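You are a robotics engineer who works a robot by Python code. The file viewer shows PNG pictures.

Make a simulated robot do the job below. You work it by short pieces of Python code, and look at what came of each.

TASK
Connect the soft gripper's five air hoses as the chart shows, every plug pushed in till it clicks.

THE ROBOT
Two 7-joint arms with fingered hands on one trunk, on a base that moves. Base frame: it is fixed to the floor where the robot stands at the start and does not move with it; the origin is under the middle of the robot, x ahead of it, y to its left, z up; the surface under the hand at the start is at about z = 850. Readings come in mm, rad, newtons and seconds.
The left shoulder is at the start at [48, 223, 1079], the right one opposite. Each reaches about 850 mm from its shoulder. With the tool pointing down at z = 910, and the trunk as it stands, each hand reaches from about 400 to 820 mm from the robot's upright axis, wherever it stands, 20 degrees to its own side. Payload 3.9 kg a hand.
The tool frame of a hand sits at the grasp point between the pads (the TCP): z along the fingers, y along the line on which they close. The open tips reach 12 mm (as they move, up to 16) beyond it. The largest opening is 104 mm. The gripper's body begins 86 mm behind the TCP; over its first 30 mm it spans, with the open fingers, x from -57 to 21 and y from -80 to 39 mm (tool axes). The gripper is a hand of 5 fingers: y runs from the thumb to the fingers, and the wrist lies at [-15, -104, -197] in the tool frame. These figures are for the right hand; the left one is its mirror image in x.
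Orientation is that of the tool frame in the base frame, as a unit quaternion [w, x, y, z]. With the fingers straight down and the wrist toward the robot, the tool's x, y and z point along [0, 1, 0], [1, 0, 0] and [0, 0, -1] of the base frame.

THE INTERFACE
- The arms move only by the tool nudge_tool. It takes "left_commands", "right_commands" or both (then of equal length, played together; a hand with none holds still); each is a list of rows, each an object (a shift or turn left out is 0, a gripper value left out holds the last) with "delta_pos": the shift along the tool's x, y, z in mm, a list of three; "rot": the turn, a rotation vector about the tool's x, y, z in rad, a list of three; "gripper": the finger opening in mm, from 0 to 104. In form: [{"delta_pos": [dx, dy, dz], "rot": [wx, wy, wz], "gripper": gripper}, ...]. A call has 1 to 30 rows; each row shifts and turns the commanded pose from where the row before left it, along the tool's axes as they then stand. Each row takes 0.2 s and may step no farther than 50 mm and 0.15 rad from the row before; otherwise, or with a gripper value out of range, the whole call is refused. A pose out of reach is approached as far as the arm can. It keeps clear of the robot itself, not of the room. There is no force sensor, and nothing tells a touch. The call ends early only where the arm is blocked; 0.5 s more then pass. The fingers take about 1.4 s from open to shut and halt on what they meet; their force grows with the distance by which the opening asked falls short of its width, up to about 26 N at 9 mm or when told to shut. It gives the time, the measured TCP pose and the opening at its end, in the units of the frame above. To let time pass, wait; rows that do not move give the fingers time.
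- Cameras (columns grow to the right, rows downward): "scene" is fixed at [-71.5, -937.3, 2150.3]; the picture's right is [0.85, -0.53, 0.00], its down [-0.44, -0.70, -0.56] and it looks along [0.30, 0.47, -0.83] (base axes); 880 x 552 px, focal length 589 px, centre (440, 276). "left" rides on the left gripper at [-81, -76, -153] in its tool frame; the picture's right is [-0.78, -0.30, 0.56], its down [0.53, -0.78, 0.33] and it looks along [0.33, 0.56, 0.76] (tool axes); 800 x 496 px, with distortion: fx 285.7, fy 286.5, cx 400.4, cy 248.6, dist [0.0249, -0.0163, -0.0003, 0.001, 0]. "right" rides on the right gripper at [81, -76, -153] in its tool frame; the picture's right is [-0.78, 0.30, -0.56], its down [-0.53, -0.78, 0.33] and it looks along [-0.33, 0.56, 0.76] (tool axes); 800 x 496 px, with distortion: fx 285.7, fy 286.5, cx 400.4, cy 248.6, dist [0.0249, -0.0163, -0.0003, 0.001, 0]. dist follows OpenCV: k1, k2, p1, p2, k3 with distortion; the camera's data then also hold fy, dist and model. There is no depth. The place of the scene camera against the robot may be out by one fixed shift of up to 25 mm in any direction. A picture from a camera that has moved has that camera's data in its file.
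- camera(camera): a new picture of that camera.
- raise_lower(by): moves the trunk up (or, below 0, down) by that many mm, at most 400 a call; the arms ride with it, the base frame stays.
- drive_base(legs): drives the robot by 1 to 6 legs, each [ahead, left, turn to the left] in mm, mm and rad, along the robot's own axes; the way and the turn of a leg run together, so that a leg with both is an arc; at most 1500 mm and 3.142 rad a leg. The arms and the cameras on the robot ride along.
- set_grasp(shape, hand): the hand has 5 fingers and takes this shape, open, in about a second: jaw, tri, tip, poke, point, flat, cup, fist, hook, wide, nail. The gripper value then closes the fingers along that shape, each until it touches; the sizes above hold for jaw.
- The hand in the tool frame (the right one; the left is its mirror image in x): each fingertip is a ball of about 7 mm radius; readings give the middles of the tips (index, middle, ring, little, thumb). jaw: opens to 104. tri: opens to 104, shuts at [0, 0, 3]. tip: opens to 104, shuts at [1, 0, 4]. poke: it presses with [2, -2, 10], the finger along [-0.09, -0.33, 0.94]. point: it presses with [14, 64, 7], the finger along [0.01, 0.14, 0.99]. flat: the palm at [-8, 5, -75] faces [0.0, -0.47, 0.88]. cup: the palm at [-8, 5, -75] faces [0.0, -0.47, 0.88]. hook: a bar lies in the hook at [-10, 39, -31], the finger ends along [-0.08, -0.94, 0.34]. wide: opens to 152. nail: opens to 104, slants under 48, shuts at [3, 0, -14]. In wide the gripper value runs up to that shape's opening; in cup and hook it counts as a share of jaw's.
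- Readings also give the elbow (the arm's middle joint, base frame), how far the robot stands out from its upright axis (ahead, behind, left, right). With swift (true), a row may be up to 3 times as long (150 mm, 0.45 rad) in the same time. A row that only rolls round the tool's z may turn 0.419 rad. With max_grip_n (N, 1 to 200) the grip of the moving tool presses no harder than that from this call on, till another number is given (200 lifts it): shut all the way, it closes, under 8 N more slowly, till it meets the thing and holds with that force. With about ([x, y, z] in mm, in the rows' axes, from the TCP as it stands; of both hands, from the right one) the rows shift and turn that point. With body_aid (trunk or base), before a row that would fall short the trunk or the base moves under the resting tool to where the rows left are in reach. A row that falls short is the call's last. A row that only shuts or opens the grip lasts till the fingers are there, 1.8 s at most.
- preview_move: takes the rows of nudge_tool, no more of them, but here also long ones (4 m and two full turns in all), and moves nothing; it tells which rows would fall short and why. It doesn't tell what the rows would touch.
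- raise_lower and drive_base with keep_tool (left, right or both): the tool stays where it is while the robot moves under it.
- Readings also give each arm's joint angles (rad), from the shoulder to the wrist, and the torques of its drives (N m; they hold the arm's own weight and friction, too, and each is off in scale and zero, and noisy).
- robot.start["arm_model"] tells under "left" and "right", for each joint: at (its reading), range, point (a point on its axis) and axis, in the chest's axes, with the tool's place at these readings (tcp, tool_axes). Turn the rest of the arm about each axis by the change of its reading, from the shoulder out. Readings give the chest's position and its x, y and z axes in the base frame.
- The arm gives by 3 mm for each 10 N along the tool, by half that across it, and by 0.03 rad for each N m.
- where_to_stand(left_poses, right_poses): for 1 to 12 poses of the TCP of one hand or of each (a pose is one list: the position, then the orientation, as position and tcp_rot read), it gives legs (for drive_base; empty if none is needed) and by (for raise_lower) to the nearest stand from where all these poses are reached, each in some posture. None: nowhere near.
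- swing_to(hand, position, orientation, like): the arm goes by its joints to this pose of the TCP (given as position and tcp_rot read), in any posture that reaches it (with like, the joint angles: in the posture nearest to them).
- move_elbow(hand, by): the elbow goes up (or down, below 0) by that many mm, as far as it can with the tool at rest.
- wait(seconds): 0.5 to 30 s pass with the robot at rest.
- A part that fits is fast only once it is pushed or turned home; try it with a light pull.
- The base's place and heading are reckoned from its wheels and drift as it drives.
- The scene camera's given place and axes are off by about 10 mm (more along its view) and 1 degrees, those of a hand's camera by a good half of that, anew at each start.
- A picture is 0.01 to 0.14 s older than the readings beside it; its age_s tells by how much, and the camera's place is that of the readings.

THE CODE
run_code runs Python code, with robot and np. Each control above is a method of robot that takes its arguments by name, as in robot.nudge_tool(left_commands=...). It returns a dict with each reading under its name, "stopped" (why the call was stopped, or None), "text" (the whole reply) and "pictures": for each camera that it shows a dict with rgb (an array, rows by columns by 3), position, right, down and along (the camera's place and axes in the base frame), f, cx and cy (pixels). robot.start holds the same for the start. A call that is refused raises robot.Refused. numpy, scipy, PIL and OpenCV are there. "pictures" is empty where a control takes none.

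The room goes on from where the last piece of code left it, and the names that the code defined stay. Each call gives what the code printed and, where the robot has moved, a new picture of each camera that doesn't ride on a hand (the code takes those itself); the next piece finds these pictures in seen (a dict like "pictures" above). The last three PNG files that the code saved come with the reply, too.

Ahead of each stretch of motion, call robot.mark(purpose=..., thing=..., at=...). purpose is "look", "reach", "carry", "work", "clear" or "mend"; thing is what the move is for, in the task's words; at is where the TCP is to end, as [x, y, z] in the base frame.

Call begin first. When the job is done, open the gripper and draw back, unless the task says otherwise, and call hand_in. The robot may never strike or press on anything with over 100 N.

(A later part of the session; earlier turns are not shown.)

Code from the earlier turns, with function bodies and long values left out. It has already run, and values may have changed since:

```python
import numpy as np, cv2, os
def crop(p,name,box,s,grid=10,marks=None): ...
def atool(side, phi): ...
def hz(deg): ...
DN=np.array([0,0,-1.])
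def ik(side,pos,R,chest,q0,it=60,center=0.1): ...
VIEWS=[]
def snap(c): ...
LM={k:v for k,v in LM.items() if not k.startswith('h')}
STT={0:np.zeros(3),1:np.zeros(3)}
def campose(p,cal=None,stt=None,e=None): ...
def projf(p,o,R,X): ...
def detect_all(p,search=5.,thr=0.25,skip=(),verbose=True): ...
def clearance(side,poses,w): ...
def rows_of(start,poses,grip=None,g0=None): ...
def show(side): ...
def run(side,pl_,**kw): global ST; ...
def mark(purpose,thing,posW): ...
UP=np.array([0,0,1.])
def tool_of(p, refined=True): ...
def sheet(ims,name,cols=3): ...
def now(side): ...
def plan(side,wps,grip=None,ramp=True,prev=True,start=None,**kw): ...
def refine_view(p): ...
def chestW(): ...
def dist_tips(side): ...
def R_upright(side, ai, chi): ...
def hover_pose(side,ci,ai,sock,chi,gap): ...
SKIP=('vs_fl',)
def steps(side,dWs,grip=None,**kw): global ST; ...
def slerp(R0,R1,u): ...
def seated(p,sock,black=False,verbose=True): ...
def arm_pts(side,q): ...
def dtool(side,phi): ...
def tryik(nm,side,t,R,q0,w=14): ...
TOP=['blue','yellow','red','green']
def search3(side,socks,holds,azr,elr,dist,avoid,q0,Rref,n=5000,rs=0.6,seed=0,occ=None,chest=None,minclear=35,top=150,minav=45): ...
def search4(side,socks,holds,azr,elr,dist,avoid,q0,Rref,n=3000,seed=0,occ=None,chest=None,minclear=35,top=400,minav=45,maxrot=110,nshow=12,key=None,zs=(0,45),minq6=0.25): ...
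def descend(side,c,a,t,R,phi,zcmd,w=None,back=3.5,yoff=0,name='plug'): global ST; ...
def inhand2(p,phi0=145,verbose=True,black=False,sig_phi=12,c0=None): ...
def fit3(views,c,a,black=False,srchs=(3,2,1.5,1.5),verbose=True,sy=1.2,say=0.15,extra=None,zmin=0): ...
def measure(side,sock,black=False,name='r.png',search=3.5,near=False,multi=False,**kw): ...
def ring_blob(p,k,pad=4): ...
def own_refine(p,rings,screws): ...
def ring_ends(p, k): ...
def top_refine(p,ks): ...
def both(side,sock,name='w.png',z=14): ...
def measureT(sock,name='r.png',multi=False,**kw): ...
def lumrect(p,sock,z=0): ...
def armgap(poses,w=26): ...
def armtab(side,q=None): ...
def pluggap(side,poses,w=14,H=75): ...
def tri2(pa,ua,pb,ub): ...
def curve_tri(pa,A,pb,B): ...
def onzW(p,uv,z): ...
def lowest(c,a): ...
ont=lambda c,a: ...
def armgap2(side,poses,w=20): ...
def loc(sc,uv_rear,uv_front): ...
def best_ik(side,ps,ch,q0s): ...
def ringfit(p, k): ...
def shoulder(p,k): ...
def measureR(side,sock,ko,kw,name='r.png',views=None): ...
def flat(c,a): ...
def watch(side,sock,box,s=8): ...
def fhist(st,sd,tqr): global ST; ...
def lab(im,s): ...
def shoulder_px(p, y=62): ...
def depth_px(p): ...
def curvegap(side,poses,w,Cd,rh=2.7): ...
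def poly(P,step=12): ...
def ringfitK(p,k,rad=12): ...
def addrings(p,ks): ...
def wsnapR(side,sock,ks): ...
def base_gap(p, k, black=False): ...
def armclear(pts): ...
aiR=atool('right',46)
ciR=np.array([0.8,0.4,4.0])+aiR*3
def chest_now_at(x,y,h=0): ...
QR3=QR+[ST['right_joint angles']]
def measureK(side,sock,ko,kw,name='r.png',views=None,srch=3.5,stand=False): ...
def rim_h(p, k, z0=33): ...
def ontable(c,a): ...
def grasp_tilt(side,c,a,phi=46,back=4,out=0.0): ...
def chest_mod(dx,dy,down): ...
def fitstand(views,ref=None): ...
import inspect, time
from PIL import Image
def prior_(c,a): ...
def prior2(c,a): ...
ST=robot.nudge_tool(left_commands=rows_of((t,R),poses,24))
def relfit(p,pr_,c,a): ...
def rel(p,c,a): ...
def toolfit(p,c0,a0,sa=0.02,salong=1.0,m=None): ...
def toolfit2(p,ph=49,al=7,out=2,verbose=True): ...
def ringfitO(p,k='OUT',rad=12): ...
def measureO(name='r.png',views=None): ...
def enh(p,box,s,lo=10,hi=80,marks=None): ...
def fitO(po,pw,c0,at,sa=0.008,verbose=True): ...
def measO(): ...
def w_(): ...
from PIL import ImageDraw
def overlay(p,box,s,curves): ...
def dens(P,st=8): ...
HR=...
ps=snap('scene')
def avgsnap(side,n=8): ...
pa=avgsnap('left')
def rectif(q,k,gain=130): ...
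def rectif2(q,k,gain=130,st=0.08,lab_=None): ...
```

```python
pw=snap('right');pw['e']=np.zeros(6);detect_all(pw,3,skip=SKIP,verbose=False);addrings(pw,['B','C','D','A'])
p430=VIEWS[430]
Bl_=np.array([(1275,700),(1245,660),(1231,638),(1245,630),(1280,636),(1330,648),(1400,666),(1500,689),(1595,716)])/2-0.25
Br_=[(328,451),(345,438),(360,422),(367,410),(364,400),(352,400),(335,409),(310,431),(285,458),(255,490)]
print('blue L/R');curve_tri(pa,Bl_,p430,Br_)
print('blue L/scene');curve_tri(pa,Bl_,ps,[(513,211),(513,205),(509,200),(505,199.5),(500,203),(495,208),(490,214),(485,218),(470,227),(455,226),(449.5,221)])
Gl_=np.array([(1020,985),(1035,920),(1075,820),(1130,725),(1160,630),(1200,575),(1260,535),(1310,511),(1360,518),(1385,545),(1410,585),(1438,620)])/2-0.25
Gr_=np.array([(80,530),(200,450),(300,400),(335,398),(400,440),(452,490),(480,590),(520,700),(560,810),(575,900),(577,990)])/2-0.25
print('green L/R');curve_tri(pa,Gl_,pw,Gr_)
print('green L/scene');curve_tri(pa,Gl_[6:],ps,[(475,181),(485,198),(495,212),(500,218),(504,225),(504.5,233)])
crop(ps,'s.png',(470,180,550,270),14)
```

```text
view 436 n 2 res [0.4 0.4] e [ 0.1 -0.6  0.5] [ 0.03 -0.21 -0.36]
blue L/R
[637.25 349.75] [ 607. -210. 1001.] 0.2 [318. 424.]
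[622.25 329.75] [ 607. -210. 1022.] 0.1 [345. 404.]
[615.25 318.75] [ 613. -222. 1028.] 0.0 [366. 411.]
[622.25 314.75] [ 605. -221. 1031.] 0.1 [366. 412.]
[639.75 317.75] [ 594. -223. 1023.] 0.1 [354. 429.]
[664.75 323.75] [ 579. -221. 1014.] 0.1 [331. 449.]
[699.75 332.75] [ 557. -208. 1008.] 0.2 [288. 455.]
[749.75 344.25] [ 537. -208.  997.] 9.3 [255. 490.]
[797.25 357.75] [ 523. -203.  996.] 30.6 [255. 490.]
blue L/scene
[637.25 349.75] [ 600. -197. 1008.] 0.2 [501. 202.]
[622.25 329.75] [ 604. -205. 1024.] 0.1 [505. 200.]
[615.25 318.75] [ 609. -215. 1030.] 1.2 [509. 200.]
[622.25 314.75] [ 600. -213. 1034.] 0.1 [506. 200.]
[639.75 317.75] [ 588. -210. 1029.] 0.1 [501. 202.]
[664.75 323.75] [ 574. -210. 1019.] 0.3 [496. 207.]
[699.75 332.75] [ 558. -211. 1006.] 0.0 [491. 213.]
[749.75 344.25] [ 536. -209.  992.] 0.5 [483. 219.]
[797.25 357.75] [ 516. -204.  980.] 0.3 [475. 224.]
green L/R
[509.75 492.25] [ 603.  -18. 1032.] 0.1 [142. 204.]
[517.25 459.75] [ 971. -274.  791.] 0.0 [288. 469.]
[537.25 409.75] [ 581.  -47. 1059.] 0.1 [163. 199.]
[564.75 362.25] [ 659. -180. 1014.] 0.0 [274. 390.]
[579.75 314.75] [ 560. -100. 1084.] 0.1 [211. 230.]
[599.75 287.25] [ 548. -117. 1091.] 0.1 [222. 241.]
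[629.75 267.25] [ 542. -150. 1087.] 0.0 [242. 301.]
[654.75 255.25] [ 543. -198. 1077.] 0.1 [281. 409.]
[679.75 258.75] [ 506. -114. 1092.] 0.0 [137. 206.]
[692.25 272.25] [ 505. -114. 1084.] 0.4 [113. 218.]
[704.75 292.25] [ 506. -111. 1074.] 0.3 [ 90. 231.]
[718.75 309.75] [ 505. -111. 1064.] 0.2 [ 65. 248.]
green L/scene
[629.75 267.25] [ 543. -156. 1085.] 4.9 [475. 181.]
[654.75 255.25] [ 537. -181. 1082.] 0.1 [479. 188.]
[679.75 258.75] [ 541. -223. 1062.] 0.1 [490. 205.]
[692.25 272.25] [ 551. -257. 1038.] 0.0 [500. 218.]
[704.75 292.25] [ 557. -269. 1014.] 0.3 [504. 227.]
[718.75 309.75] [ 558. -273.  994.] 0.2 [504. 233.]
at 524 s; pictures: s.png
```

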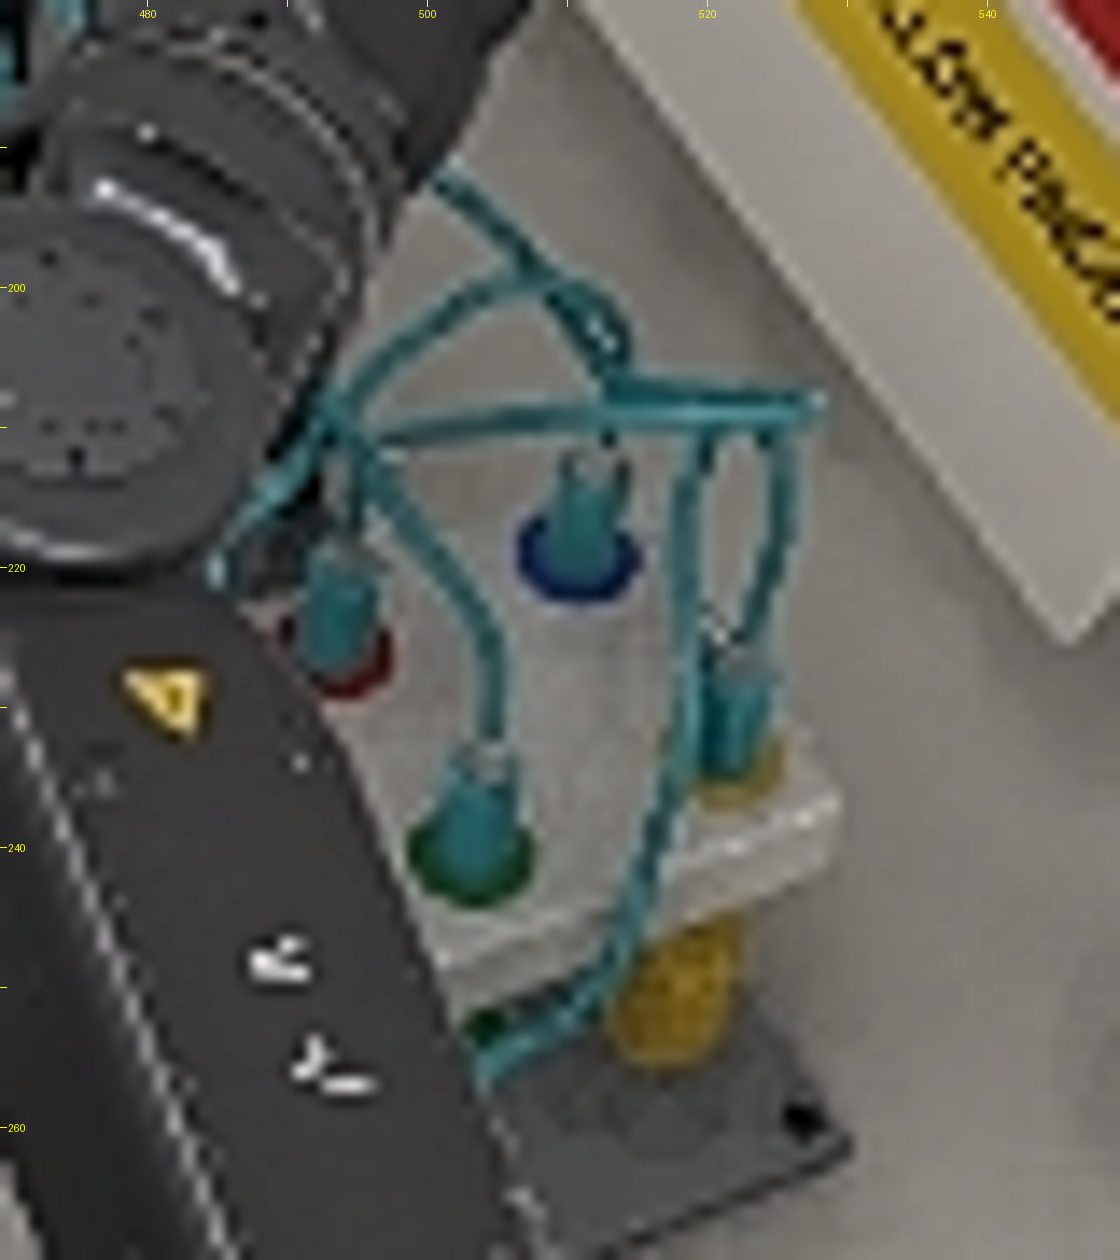

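```python
HBl=dens([(616,-31,925),(606,-38,957),(560,-65,985),(499,-110,985),(482,-150,965),(497,-192,968),(516,-204,980),(536,-209,992),(558,-210,1006),(574,-211,1019),(590,-215,1028),(607,-220,1030),(615,-226,1011),(616,-226,995)],5)
HG=dens([(620,11,925),(617,8,960),(603,-18,1032),(581,-47,1059),(560,-100,1084),(548,-117,1091),(542,-150,1087),(537,-181,1082),(541,-223,1062),(551,-257,1038),(557,-269,1014),(559,-273,995)],5)
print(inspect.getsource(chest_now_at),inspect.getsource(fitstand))
ch=chestW();tl,Rl=now('left');tr,Rr=now('right')
for dx,dy in[(-100,0),(-150,0),(-100,60),(-150,60),(-150,110)]:
    c2=(ch[0]+[dx,dy,0],ch[1]);s=f'{dx},{dy}: L {best_ik("left",(tl,Rl),c2,[np.array(ST["left_joint angles"])])[2]:.2f} '
    for chi in(0,8,15):
        P_=hover_pose('right',ciR,aiR,'red',chi,-12);q,err,marg,pts=best_ik('right',P_,c2,QR3+[np.array(ST['right_joint angles'])] if isinstance(QR3,list) else QR3)
        s+=f'| {chi}: {marg:.2f} {q.round(1)} el{(pts[3]-c2[0]).round()} '
    print(s)
for chi in(0,8,15):
    P_=hover_pose('right',ciR,aiR,'red',chi,-12)
    for sl in(0.6,1.0,1.4):
        pre=[(P_[0]-hz(chi)*d_+UP*d_*sl,P_[1]) for d_ in(0,7,15,25,35,45)]
        print(chi,sl,'green',curvegap('right',pre,34,HG),'blue',curvegap('right',pre,34,HBl),curvegap('right',pre[:1],12,HBl),'red',curvegap('right',pre,34,HR[:-2])[0],pluggap('right',pre[:2],34,40).get('green'))
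```

```text
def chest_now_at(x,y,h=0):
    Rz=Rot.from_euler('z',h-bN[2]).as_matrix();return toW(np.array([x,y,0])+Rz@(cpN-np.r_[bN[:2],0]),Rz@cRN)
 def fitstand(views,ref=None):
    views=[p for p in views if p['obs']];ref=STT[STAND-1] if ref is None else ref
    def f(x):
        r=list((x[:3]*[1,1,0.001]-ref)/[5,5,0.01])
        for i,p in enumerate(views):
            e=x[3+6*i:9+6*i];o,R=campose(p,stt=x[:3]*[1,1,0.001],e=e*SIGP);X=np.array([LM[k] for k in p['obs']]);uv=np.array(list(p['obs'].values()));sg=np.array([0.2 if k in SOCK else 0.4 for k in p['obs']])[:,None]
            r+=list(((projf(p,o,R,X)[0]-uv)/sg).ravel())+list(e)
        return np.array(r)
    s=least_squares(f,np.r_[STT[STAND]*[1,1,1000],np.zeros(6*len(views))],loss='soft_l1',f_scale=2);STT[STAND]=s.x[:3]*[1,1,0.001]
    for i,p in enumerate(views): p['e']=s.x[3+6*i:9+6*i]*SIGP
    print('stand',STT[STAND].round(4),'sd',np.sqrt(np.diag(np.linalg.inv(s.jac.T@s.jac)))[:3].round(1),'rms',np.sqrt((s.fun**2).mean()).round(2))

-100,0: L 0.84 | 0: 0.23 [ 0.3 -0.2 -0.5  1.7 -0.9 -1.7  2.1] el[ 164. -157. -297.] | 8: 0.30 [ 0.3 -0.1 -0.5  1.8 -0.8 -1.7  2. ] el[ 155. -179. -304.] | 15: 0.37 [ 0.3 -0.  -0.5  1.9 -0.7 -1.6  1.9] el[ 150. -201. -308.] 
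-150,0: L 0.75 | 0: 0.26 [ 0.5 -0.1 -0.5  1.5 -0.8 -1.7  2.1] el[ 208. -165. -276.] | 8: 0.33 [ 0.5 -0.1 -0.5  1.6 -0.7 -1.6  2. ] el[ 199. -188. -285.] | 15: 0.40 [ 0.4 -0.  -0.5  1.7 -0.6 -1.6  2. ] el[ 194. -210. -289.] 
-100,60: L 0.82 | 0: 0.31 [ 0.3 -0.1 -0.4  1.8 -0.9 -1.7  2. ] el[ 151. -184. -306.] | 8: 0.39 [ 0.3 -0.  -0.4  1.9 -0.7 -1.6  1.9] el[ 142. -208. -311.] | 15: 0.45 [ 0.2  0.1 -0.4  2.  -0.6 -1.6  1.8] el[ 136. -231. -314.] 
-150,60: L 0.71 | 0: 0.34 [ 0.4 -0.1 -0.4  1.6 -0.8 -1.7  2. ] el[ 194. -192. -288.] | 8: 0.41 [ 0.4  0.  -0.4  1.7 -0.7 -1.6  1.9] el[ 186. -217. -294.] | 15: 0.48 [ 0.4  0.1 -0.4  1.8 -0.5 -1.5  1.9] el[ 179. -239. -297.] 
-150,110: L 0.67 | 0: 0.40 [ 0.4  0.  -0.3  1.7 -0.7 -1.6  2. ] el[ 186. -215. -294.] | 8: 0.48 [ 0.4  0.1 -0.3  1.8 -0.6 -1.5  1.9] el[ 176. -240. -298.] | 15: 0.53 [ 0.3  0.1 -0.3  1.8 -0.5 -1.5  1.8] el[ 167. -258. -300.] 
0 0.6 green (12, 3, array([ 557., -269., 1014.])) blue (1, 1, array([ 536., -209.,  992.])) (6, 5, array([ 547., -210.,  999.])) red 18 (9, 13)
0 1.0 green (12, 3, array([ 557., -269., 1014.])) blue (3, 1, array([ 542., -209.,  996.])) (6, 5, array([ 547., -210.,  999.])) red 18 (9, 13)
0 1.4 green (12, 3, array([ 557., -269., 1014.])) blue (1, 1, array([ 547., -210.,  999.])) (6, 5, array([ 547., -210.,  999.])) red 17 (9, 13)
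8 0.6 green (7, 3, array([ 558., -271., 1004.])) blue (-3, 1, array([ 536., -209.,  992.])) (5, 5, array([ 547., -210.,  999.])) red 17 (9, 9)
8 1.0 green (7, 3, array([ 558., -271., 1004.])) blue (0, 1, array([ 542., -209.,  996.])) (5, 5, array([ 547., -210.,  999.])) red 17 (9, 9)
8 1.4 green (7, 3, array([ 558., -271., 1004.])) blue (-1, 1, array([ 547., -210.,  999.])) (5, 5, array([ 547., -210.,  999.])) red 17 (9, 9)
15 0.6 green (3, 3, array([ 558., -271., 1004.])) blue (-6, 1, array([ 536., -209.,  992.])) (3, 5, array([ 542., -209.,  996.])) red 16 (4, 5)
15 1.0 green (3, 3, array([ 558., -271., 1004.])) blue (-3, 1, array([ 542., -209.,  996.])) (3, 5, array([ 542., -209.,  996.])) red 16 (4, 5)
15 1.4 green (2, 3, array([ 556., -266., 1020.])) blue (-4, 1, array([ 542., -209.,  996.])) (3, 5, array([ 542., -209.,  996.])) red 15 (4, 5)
at 524 s; pictures: none, as the robot has not moved
```

```python
c2=(ch[0]+[-140,50,0],ch[1]);q,err,marg,pts=ik('left',tl,Rl,c2,np.array(ST['left_joint angles']),center=0.0);print(q.round(2),pts[3].round(),armclear(pts))
pr_=[(tr+np.array([-140,50,0])*u,Rr) for u in np.linspace(0,1,8)];print(armgap2('right',pr_,27),[curvegap('right',pr_,27,Cv)[0] for Cv in(HG,HR,HBl)])
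assert armclear(pts)>50 and armgap2('right',pr_,27)[0]>40
PR=hover_pose('right',ciR,aiR,'red',2,-12)
mark('reach','teal plug at the red finger',PR[0])
ST=robot.drive_base(legs=[[-140,50,0]],keep_tool='left');print(ST['stopped'],{k:v for k,v in ST.items() if 'base' in k})
print(type(STT),len(STT))
if isinstance(STT,dict): STT[4]=STT[3].copy()
elif isinstance(STT,list): STT.append(STT[3].copy())
else: STT=np.vstack([STT,STT[3]])
STAND=4;show('left');show('right')
po=snap('left');pw=snap('right')
Image.fromarray(po['rgb']).resize((1600,992),Image.LANCZOS).save('l.png')
Image.fromarray(pw['rgb']).resize((1600,992),Image.LANCZOS).save('r.png')
```

```text
[ 0.78  0.51 -0.71  1.51  2.29 -0.38 -1.39] [ 234.  317. 1073.] 149.20955975656003
(117, 2) [29, 52, 85]
None {}
<class 'dict'> 4
left t 527.6 posW [ 602.1  -22.8 1147.7] w 30.0 tips [-1.6, 21.8, 4.0] [0.4, -22.9, 3.2] q [ 0.77  0.53 -0.72  1.53  2.31 -0.37 -1.4 ] elbow [242.9, 318.2, 1072.8] stopped None
right t 527.6 posW [ 465.5 -140.2 1140. ] w 27.3 tips [-0.9, 19.5, 3.3] [-0.1, -21.4, 3.1] q [ 0.88  0.97 -1.16  2.39 -0.22 -0.8   1.03] elbow [183.8, -546.7, 1148.6] stopped None
at 528 s; pictures: scene, l.png, r.png
```

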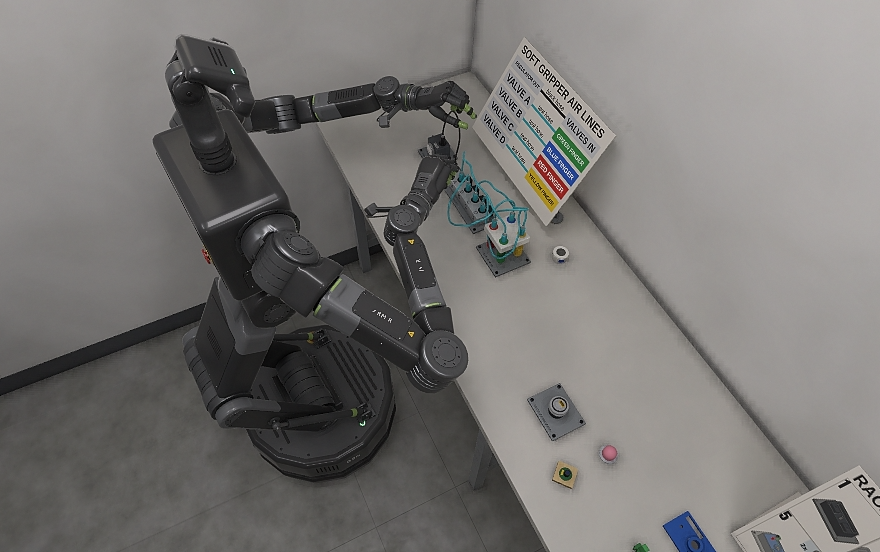

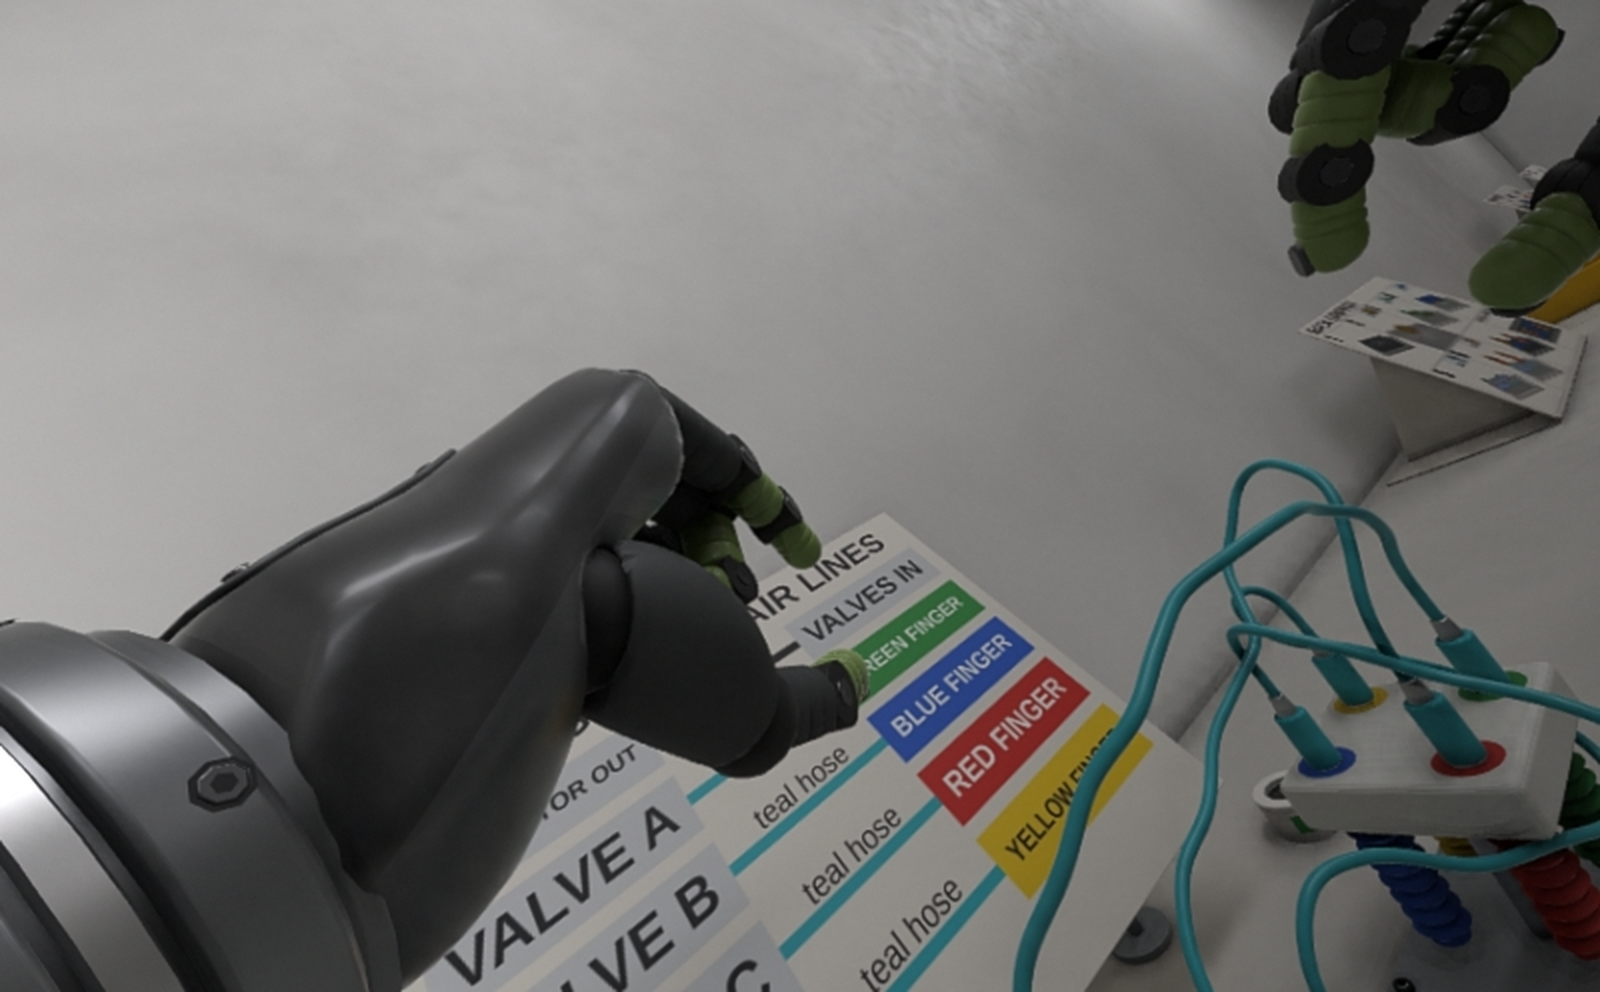

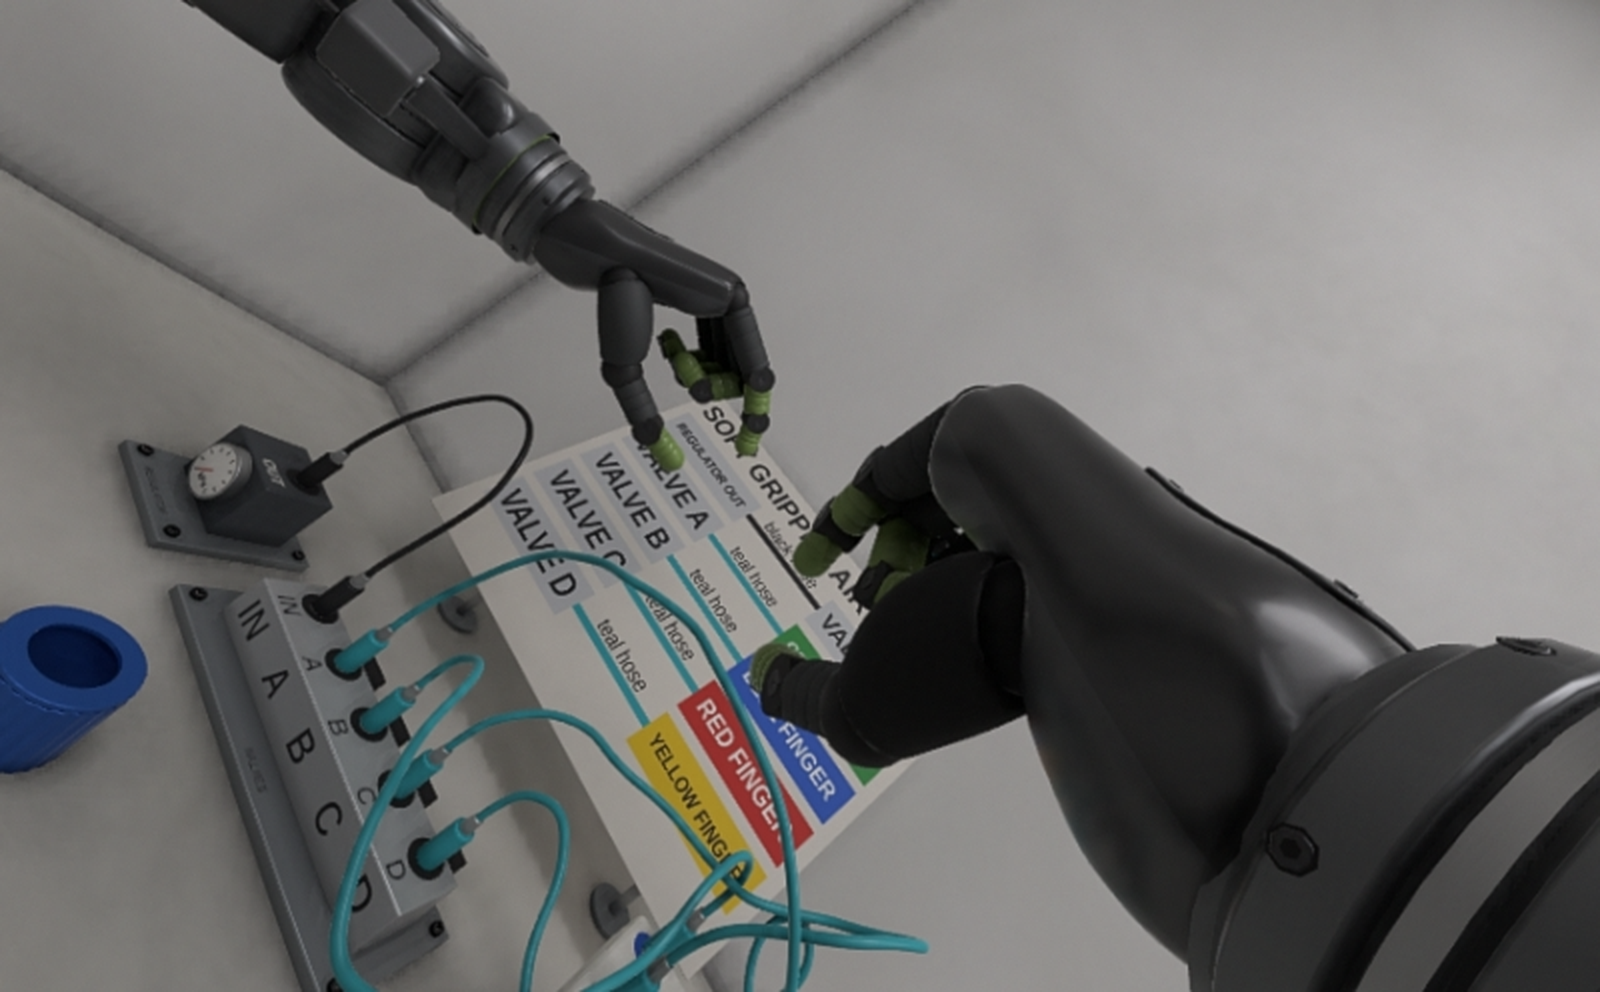

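```python
po['obs']={'red':np.array([733.7,379.]),'blue':np.array([663,380.8]),'yellow':np.array([680,349.8])}
detect_all(pw,5,skip=SKIP);fitstand([po,pw])
for it in range(2):
    po['obs']={};addrings(po,['red','blue','yellow']);detect_all(pw,3,skip=SKIP,verbose=False);addrings(pw,['IN','A','B','D']);fitstand([po,pw])
print(list(po['obs']),list(pw['obs']))
ch=chestW();tr,Rr=now('right');Rg=PR[1]
PRE=(PR[0]-hz(2)*30+UP*32,Rg)
wr=[(np.array([480,-190,1110.]),slerp(Rr,Rg,0.55)),(np.array([503,-222,1052.]),slerp(Rr,Rg,0.93)),PRE]
pl_=plan('right',wr,grip=34,vmax=30,wmax=0.13)
print({nm:min(curvegap('right',[p],34,Cv)[0] for p in pl_[1]) for nm,Cv in(('green',HG),('blue',HBl),('red',HR))},[curvegap('right',[p],34,HBl)[0] for p in pl_[1][-6:]],armgap2('right',pl_[1],34))
q=np.array(ST['right_joint angles'])
for p in pl_[1][::2]+pl_[1][-1:]:
    q,err,marg,pts=ik('right',*p,ch,q,it=25);print(p[0].round(),q.round(2),round(err,1),round(marg,2),pts[3].round(),round(armclear(pts)))
```

```text
438 right vs_nl:0.34(0.7,0.3)
stand [-0.53   7.152  0.017] sd [0.9 1.1 3.4] rms 0.38
  view 437 n 3 res [1.1 0.3 1.4] e [0.4 1.3 0.1] [-0.09  0.39  0.61]
  view 438 n 5 res [0.4 0.4 0.6 0.5 0.9] e [-1.9 -0.7  2.4] [-0.43  0.1  -0.92]
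stand [-1.149  7.5    0.013] sd [0.9 0.9 2.5] rms 0.44
  view 437 n 3 res [0.8 0.6 0.6] e [-0.6 -0.4  0.3] [-0.27  0.47  0.86]
  view 438 n 5 res [0.2 0.7 0.5 0.5 0.7] e [-0.7 -1.5  1.1] [-0.23 -0.01 -0.95]
stand [-1.17   7.525  0.013] sd [0.9 0.9 2.5] rms 0.45
['red', 'blue', 'yellow'] ['vs_nl', 'IN', 'A', 'B', 'D']
right 19 rows; clearance {}
every row is in reach
{'green': 19, 'blue': 8, 'red': 23} [86, 75, 62, 42, 20, 8] (118, 18)
[ 471. -143. 1140.] [ 0.83  0.95 -1.12  2.39 -0.25 -0.84  1.06] 0.0 0.12 [ 188. -537. 1138.] 243
[ 472. -153. 1138.] [ 0.7   0.86 -1.05  2.41 -0.36 -1.03  1.17] 0.0 0.1 [ 184. -519. 1104.] 213
[ 473. -163. 1132.] [ 0.58  0.74 -0.96  2.41 -0.47 -1.21  1.24] 0.0 0.1 [ 177. -489. 1063.] 179
[ 475. -174. 1125.] [ 0.45  0.57 -0.86  2.39 -0.58 -1.35  1.27] 0.0 0.12 [ 164. -445. 1019.] 151
[ 478. -184. 1115.] [ 0.33  0.36 -0.73  2.35 -0.71 -1.42  1.27] 0.0 0.16 [ 142. -384.  979.] 140
[ 482. -195. 1105.] [ 0.25  0.15 -0.63  2.29 -0.83 -1.47  1.29] 0.0 0.22 [ 124. -320.  958.] 148
[ 486. -208. 1091.] [ 0.24  0.01 -0.55  2.23 -0.91 -1.55  1.39] 0.0 0.28 [ 121. -275.  955.] 152
[ 494. -219. 1072.] [ 0.27 -0.07 -0.49  2.14 -0.94 -1.65  1.53] 0.0 0.33 [ 130. -248.  960.] 149
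[ 510. -222. 1040.] [ 0.31 -0.13 -0.43  2.   -0.92 -1.73  1.73] 0.0 0.27 [ 144. -231.  967.] 141
[ 531. -222. 1010.] [ 0.35 -0.12 -0.41  1.87 -0.87 -1.72  1.87] 0.0 0.28 [ 155. -233.  971.] 133
[ 531. -222. 1010.] [ 0.35 -0.12 -0.41  1.87 -0.86 -1.73  1.88] 0.0 0.28 [ 155. -235.  971.] 133
at 528 s; pictures: scene
```

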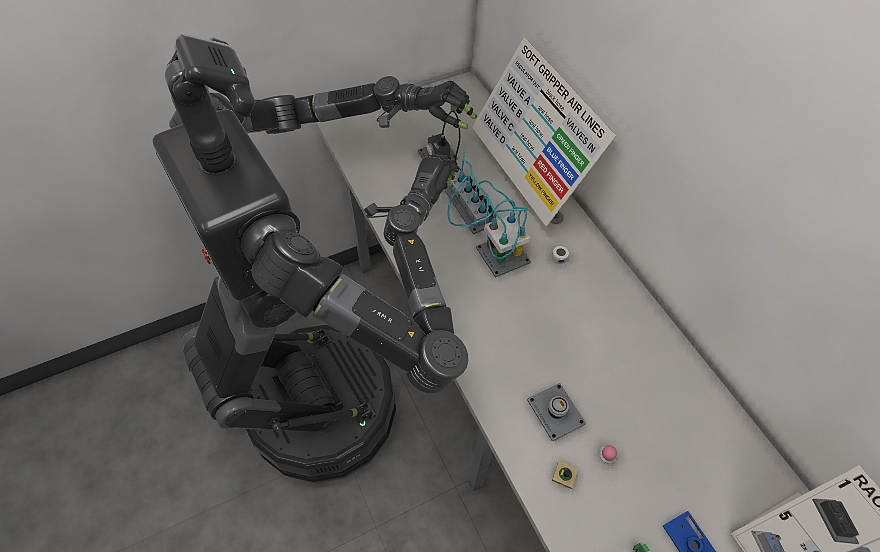

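```python
run('right',pl_)
po=snap('left');pw=snap('right')
sheet([crop(po,None,(640,260,800,420),5),crop(pw,None,(310,220,470,380),5)],'l.png')
Image.fromarray(pw['rgb']).resize((1600,992),Image.LANCZOS).save('r.png')
```

```text
right t 532.7 posW [ 529.5 -220.1 1009.2] w 35.0 tips [0.8, 23.0, 3.9] [0.0, -24.2, 2.1] q [ 0.41  0.01 -0.54  1.88 -0.74 -1.85  1.99] elbow [176.2, -280.4, 974.4] stopped None
  err [-1.5  1.7 -0.8] [-0.  1. -1.]
at 533 s; pictures: scene, l.png, r.png
```

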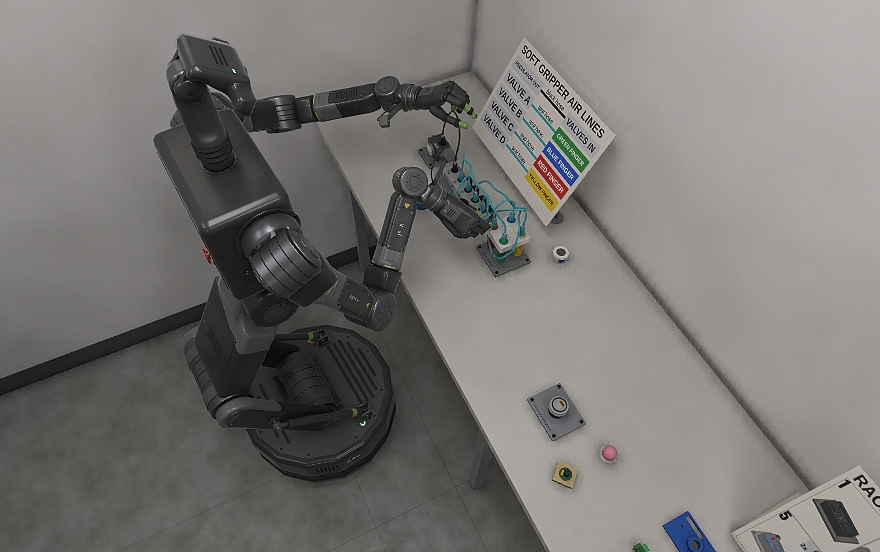

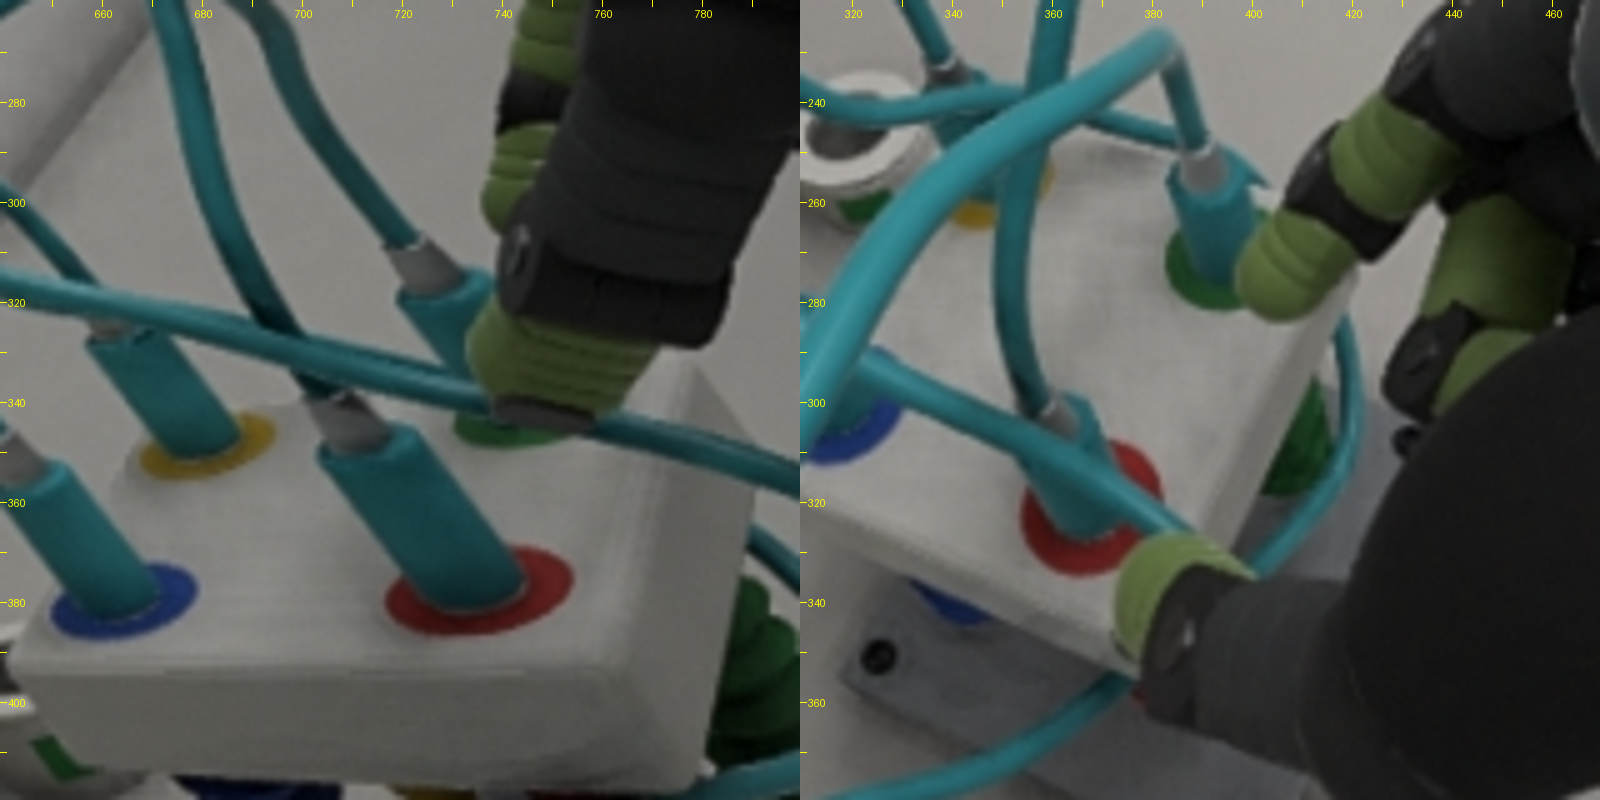

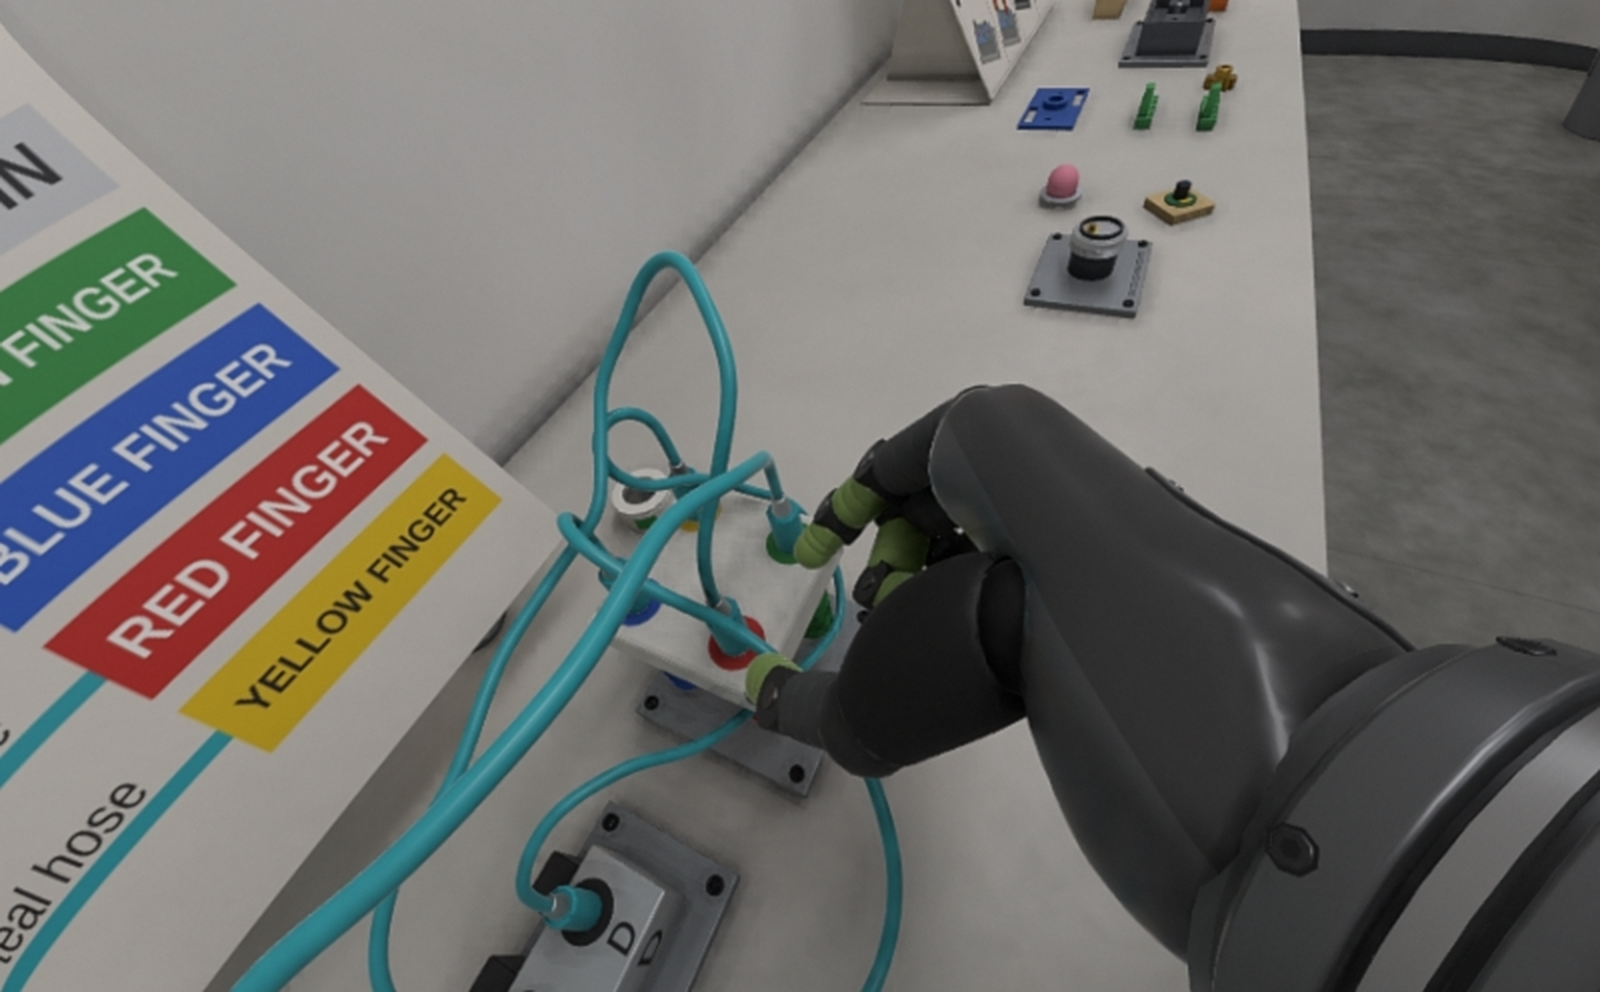

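```python
detect_all(pw,4,skip=SKIP);addrings(pw,['red','green','D']);print(list(pw['obs']))
po['e']=VIEWS[437]['e'].copy();po['obs']={};addrings(po,['red','blue','yellow'])
t,R=tool_of(pw);print(t,now('right')[0])
T=np.array(ST['right_fingertips']);print(projf(po,*campose(po),t+T[[0,4]]@R.T)[0])
aR=atool('right',46);dR=dtool('right',46);mR=np.array([0.4,0.3,3.6]);cR=mR+aR*5.5+dR*1.8
Rg=R_upright('right',aR,2);pg=LM['red']+UP*13.4-Rg@cR;print(pg,pg-t)
d=pg-t
poses=[(t+d*u+np.array([0,yy,0]),slerp(R,Rg,u)) for u,yy in((0.2,1.0),(0.5,2),(0.78,1.5),(0.94,0.5),(1,0))]
print([curvegap('right',[p],34,HBl)[0] for p in poses],clearance('right',poses,34),pluggap('right',poses,34,40))
```

```text
440 right vs_nr:0.04(1.9,3.4) gs_nl:0.05(2.1,3.3) vs_fr:0.08(2.0,3.6) gs_fl:0.07(2.3,3.4) ts_nl:0.21(3.5,2.1) ts_fl:0.12(3.4,2.7) ts_nr:0.14(3.4,1.2) ts_fr:0.09(3.7,2.5)
  view 440 n 8 res [0.4 0.6 0.3 0.1 0.5 0.2 0.9 0.2] e [1.2 3.2 1.8] [ 2.15 -1.22  1.76]
['vs_nr', 'gs_nl', 'vs_fr', 'gs_fl', 'ts_nl', 'ts_fl', 'ts_nr', 'ts_fr']
  view 439 n 3 res [0.4 0.5 0.8] e [-0.  -0.1  0.6] [-0.44  0.35  0.46]
[ 529.655 -222.365 1008.629] [ 531.349 -219.374 1009.522]
[[746.299 301.485]
 [747.9   330.428]]
[ 559.745 -220.904  980.787] [ 30.09    1.461 -27.842]
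[3, 3, 8, 10, 10] {'stand': (11.4, 4, 0)} {'red': (8, 12), 'green': (9, 12)}
at 533 s; pictures: none, as the robot has not moved
```

```python
mark('reach','teal plug at the red finger',pg)
rows=rows_of((t,R),poses)
for r_,g_ in zip(rows,(34,34,34,30,26)): r_['gripper']=g_
ST=robot.nudge_tool(right_commands=rows);show('right')
def lookR():
    po=snap('left');pw=snap('right');pw['e']=VIEWS[440]['e'].copy();detect_all(pw,3,skip=SKIP,verbose=False);addrings(pw,['green','D'])
    po['e']=VIEWS[439]['e'].copy();po['obs']={};addrings(po,['red','blue','yellow'])
    t,R=tool_of(pw);T=np.array(ST['right_fingertips']);c=(LM['red']+UP*13.4-t)@R;a=DN@R;dd=np.cross([0,1.,0],a);dd*=np.sign(dd[2])
    print('tool',t.round(1),'plug in tool',c.round(1),'along',((c-mR)@a).round(1),'out',((c-mR)@dd).round(1),'D',dist_tips('right'))
    tips=t+T[[0,4]]@R.T
    sheet([crop(po,None,(680,310,780,410),8,marks=projf(po,*campose(po),tips)[0]),crop(pw,None,(340,255,440,355),8,marks=projf(pw,*campose(pw),np.r_[tips,[LM['red'],LM['red']+UP*27,LM['red']+UP*35.5]])[0])],'l.png');return po,pw
po,pw=lookR()
```

```text
right t 534.2 posW [ 559.4 -219.5  981.7] w 24.8 tips [0.8, 17.7, 4.0] [0.6, -18.2, 2.9] q [ 0.43  0.   -0.51  1.74 -0.71 -1.74  2.05] elbow [177.7, -274.9, 978.2] stopped None
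  view 442 n 9 res [0.4 0.6 0.1 0.3 0.2 0.5 0.2 1.1 0.4] e [0.8 3.3 1.8] [ 1.68 -1.22  2.71]
  view 441 n 3 res [0.8 1.2 0.9] e [-0.8 -0.2  0.3] [-0.52  0.1   0.51]
tool [ 558.9 -222.1  980.6] plug in tool [-1.3 -0.9  9.3] along 5.3 out 2.7 D 35.9
at 534 s; pictures: scene, l.png
```

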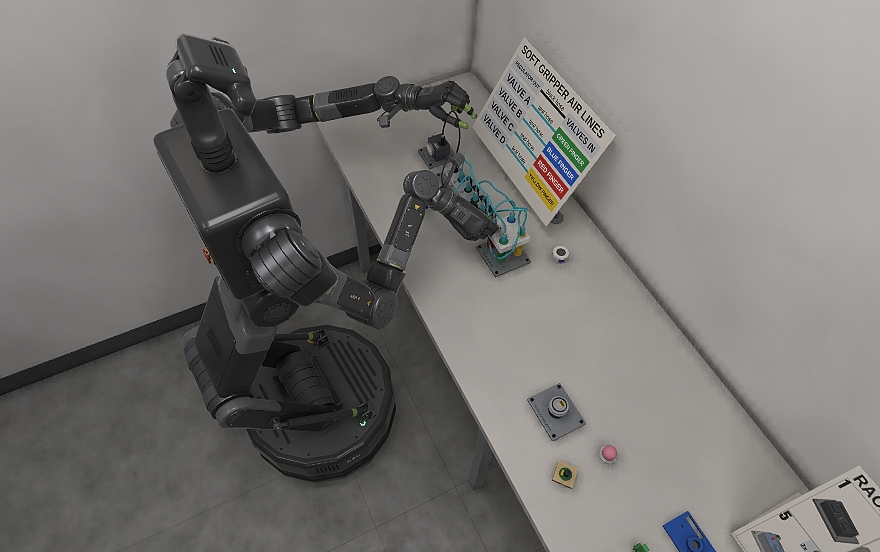

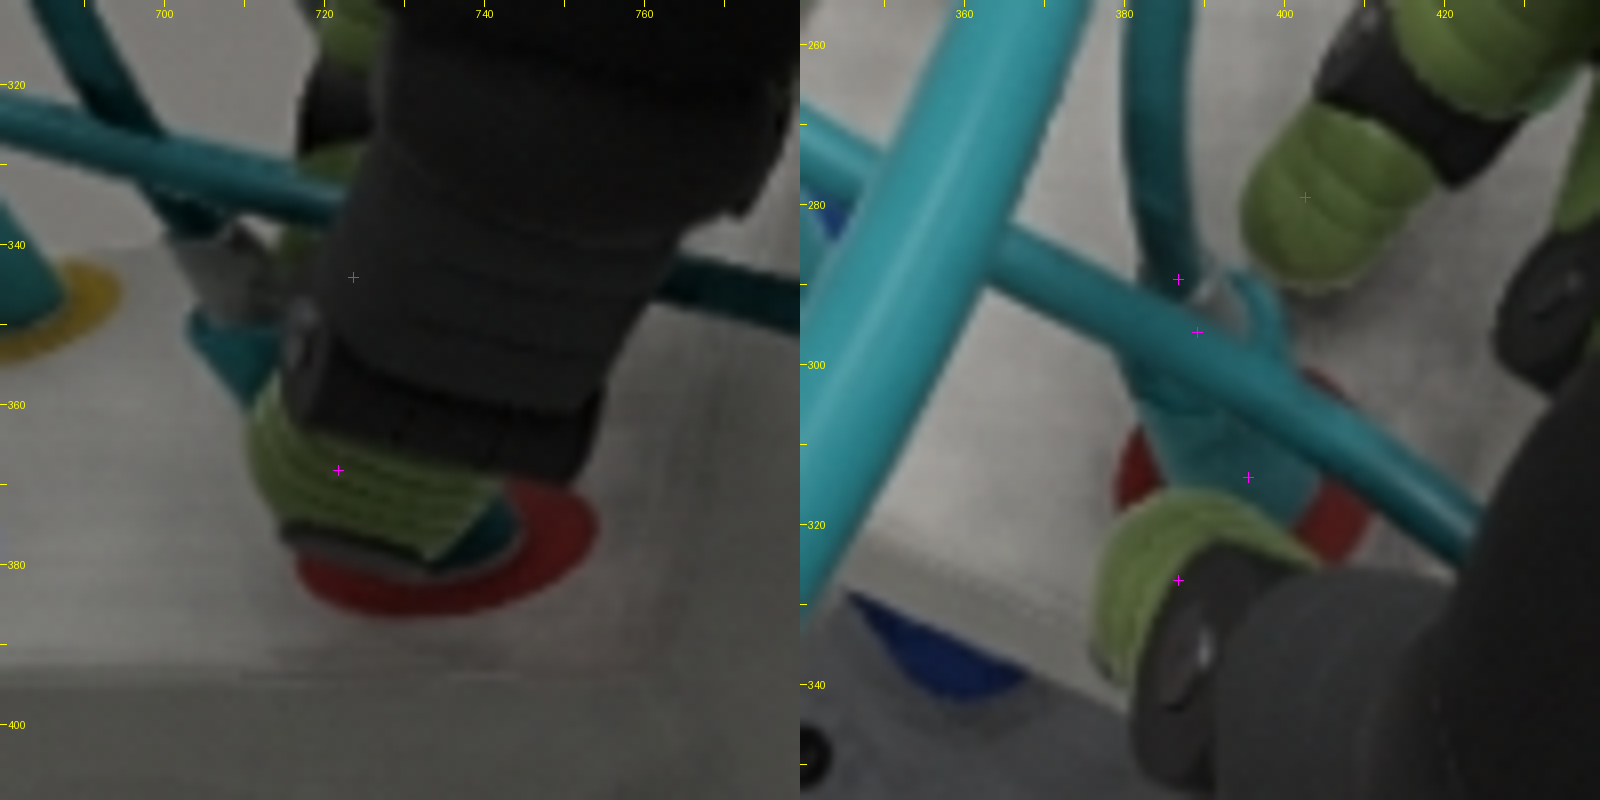

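```python
pb=avgsnap('left',5)
mark('work','teal plug at the red finger (press home)',pg+[0,0,-1.5])
steps('right',[[1.2,1.0,0],[0,0,0],[0,0,0],[0,0,0],[0,0,0]],grip=[20,0,0,0,0],max_grip_n=18)
tq0=list(ST['right_joint torques'])
po,pw=lookR()
```

```text
right t 536.6 posW [ 560.2 -219.2  981.8] w 8.2 tips [2.9, 12.4, 4.6] [-0.6, -10.0, 3.1] q [ 0.43  0.   -0.52  1.73 -0.72 -1.74  2.05] elbow [179.4, -273.2, 980.2] stopped None
  asked [1.2 1.  0. ] moved [ 0.98  1.86 -1.79] turn [ 1.  0. -1.] tq [12.31, -3.22, 0.74, 6.36, -0.91, 1.0, 0.05]
  view 445 n 9 res [0.4 0.7 0.  0.2 0.2 0.4 0.8 0.1 0.4] e [1.5 0.9 1.3] [ 0.66 -2.3   2.78]
  view 444 n 3 res [0.4 0.4 0.6] e [-0.2 -0.4  0.4] [-0.38  0.39  0.48]
tool [ 560.3 -220.6  981.4] plug in tool [-2.9  0.6  8.8] along 6.1 out 1.2 D 22.7
at 537 s; pictures: scene, l.png
```

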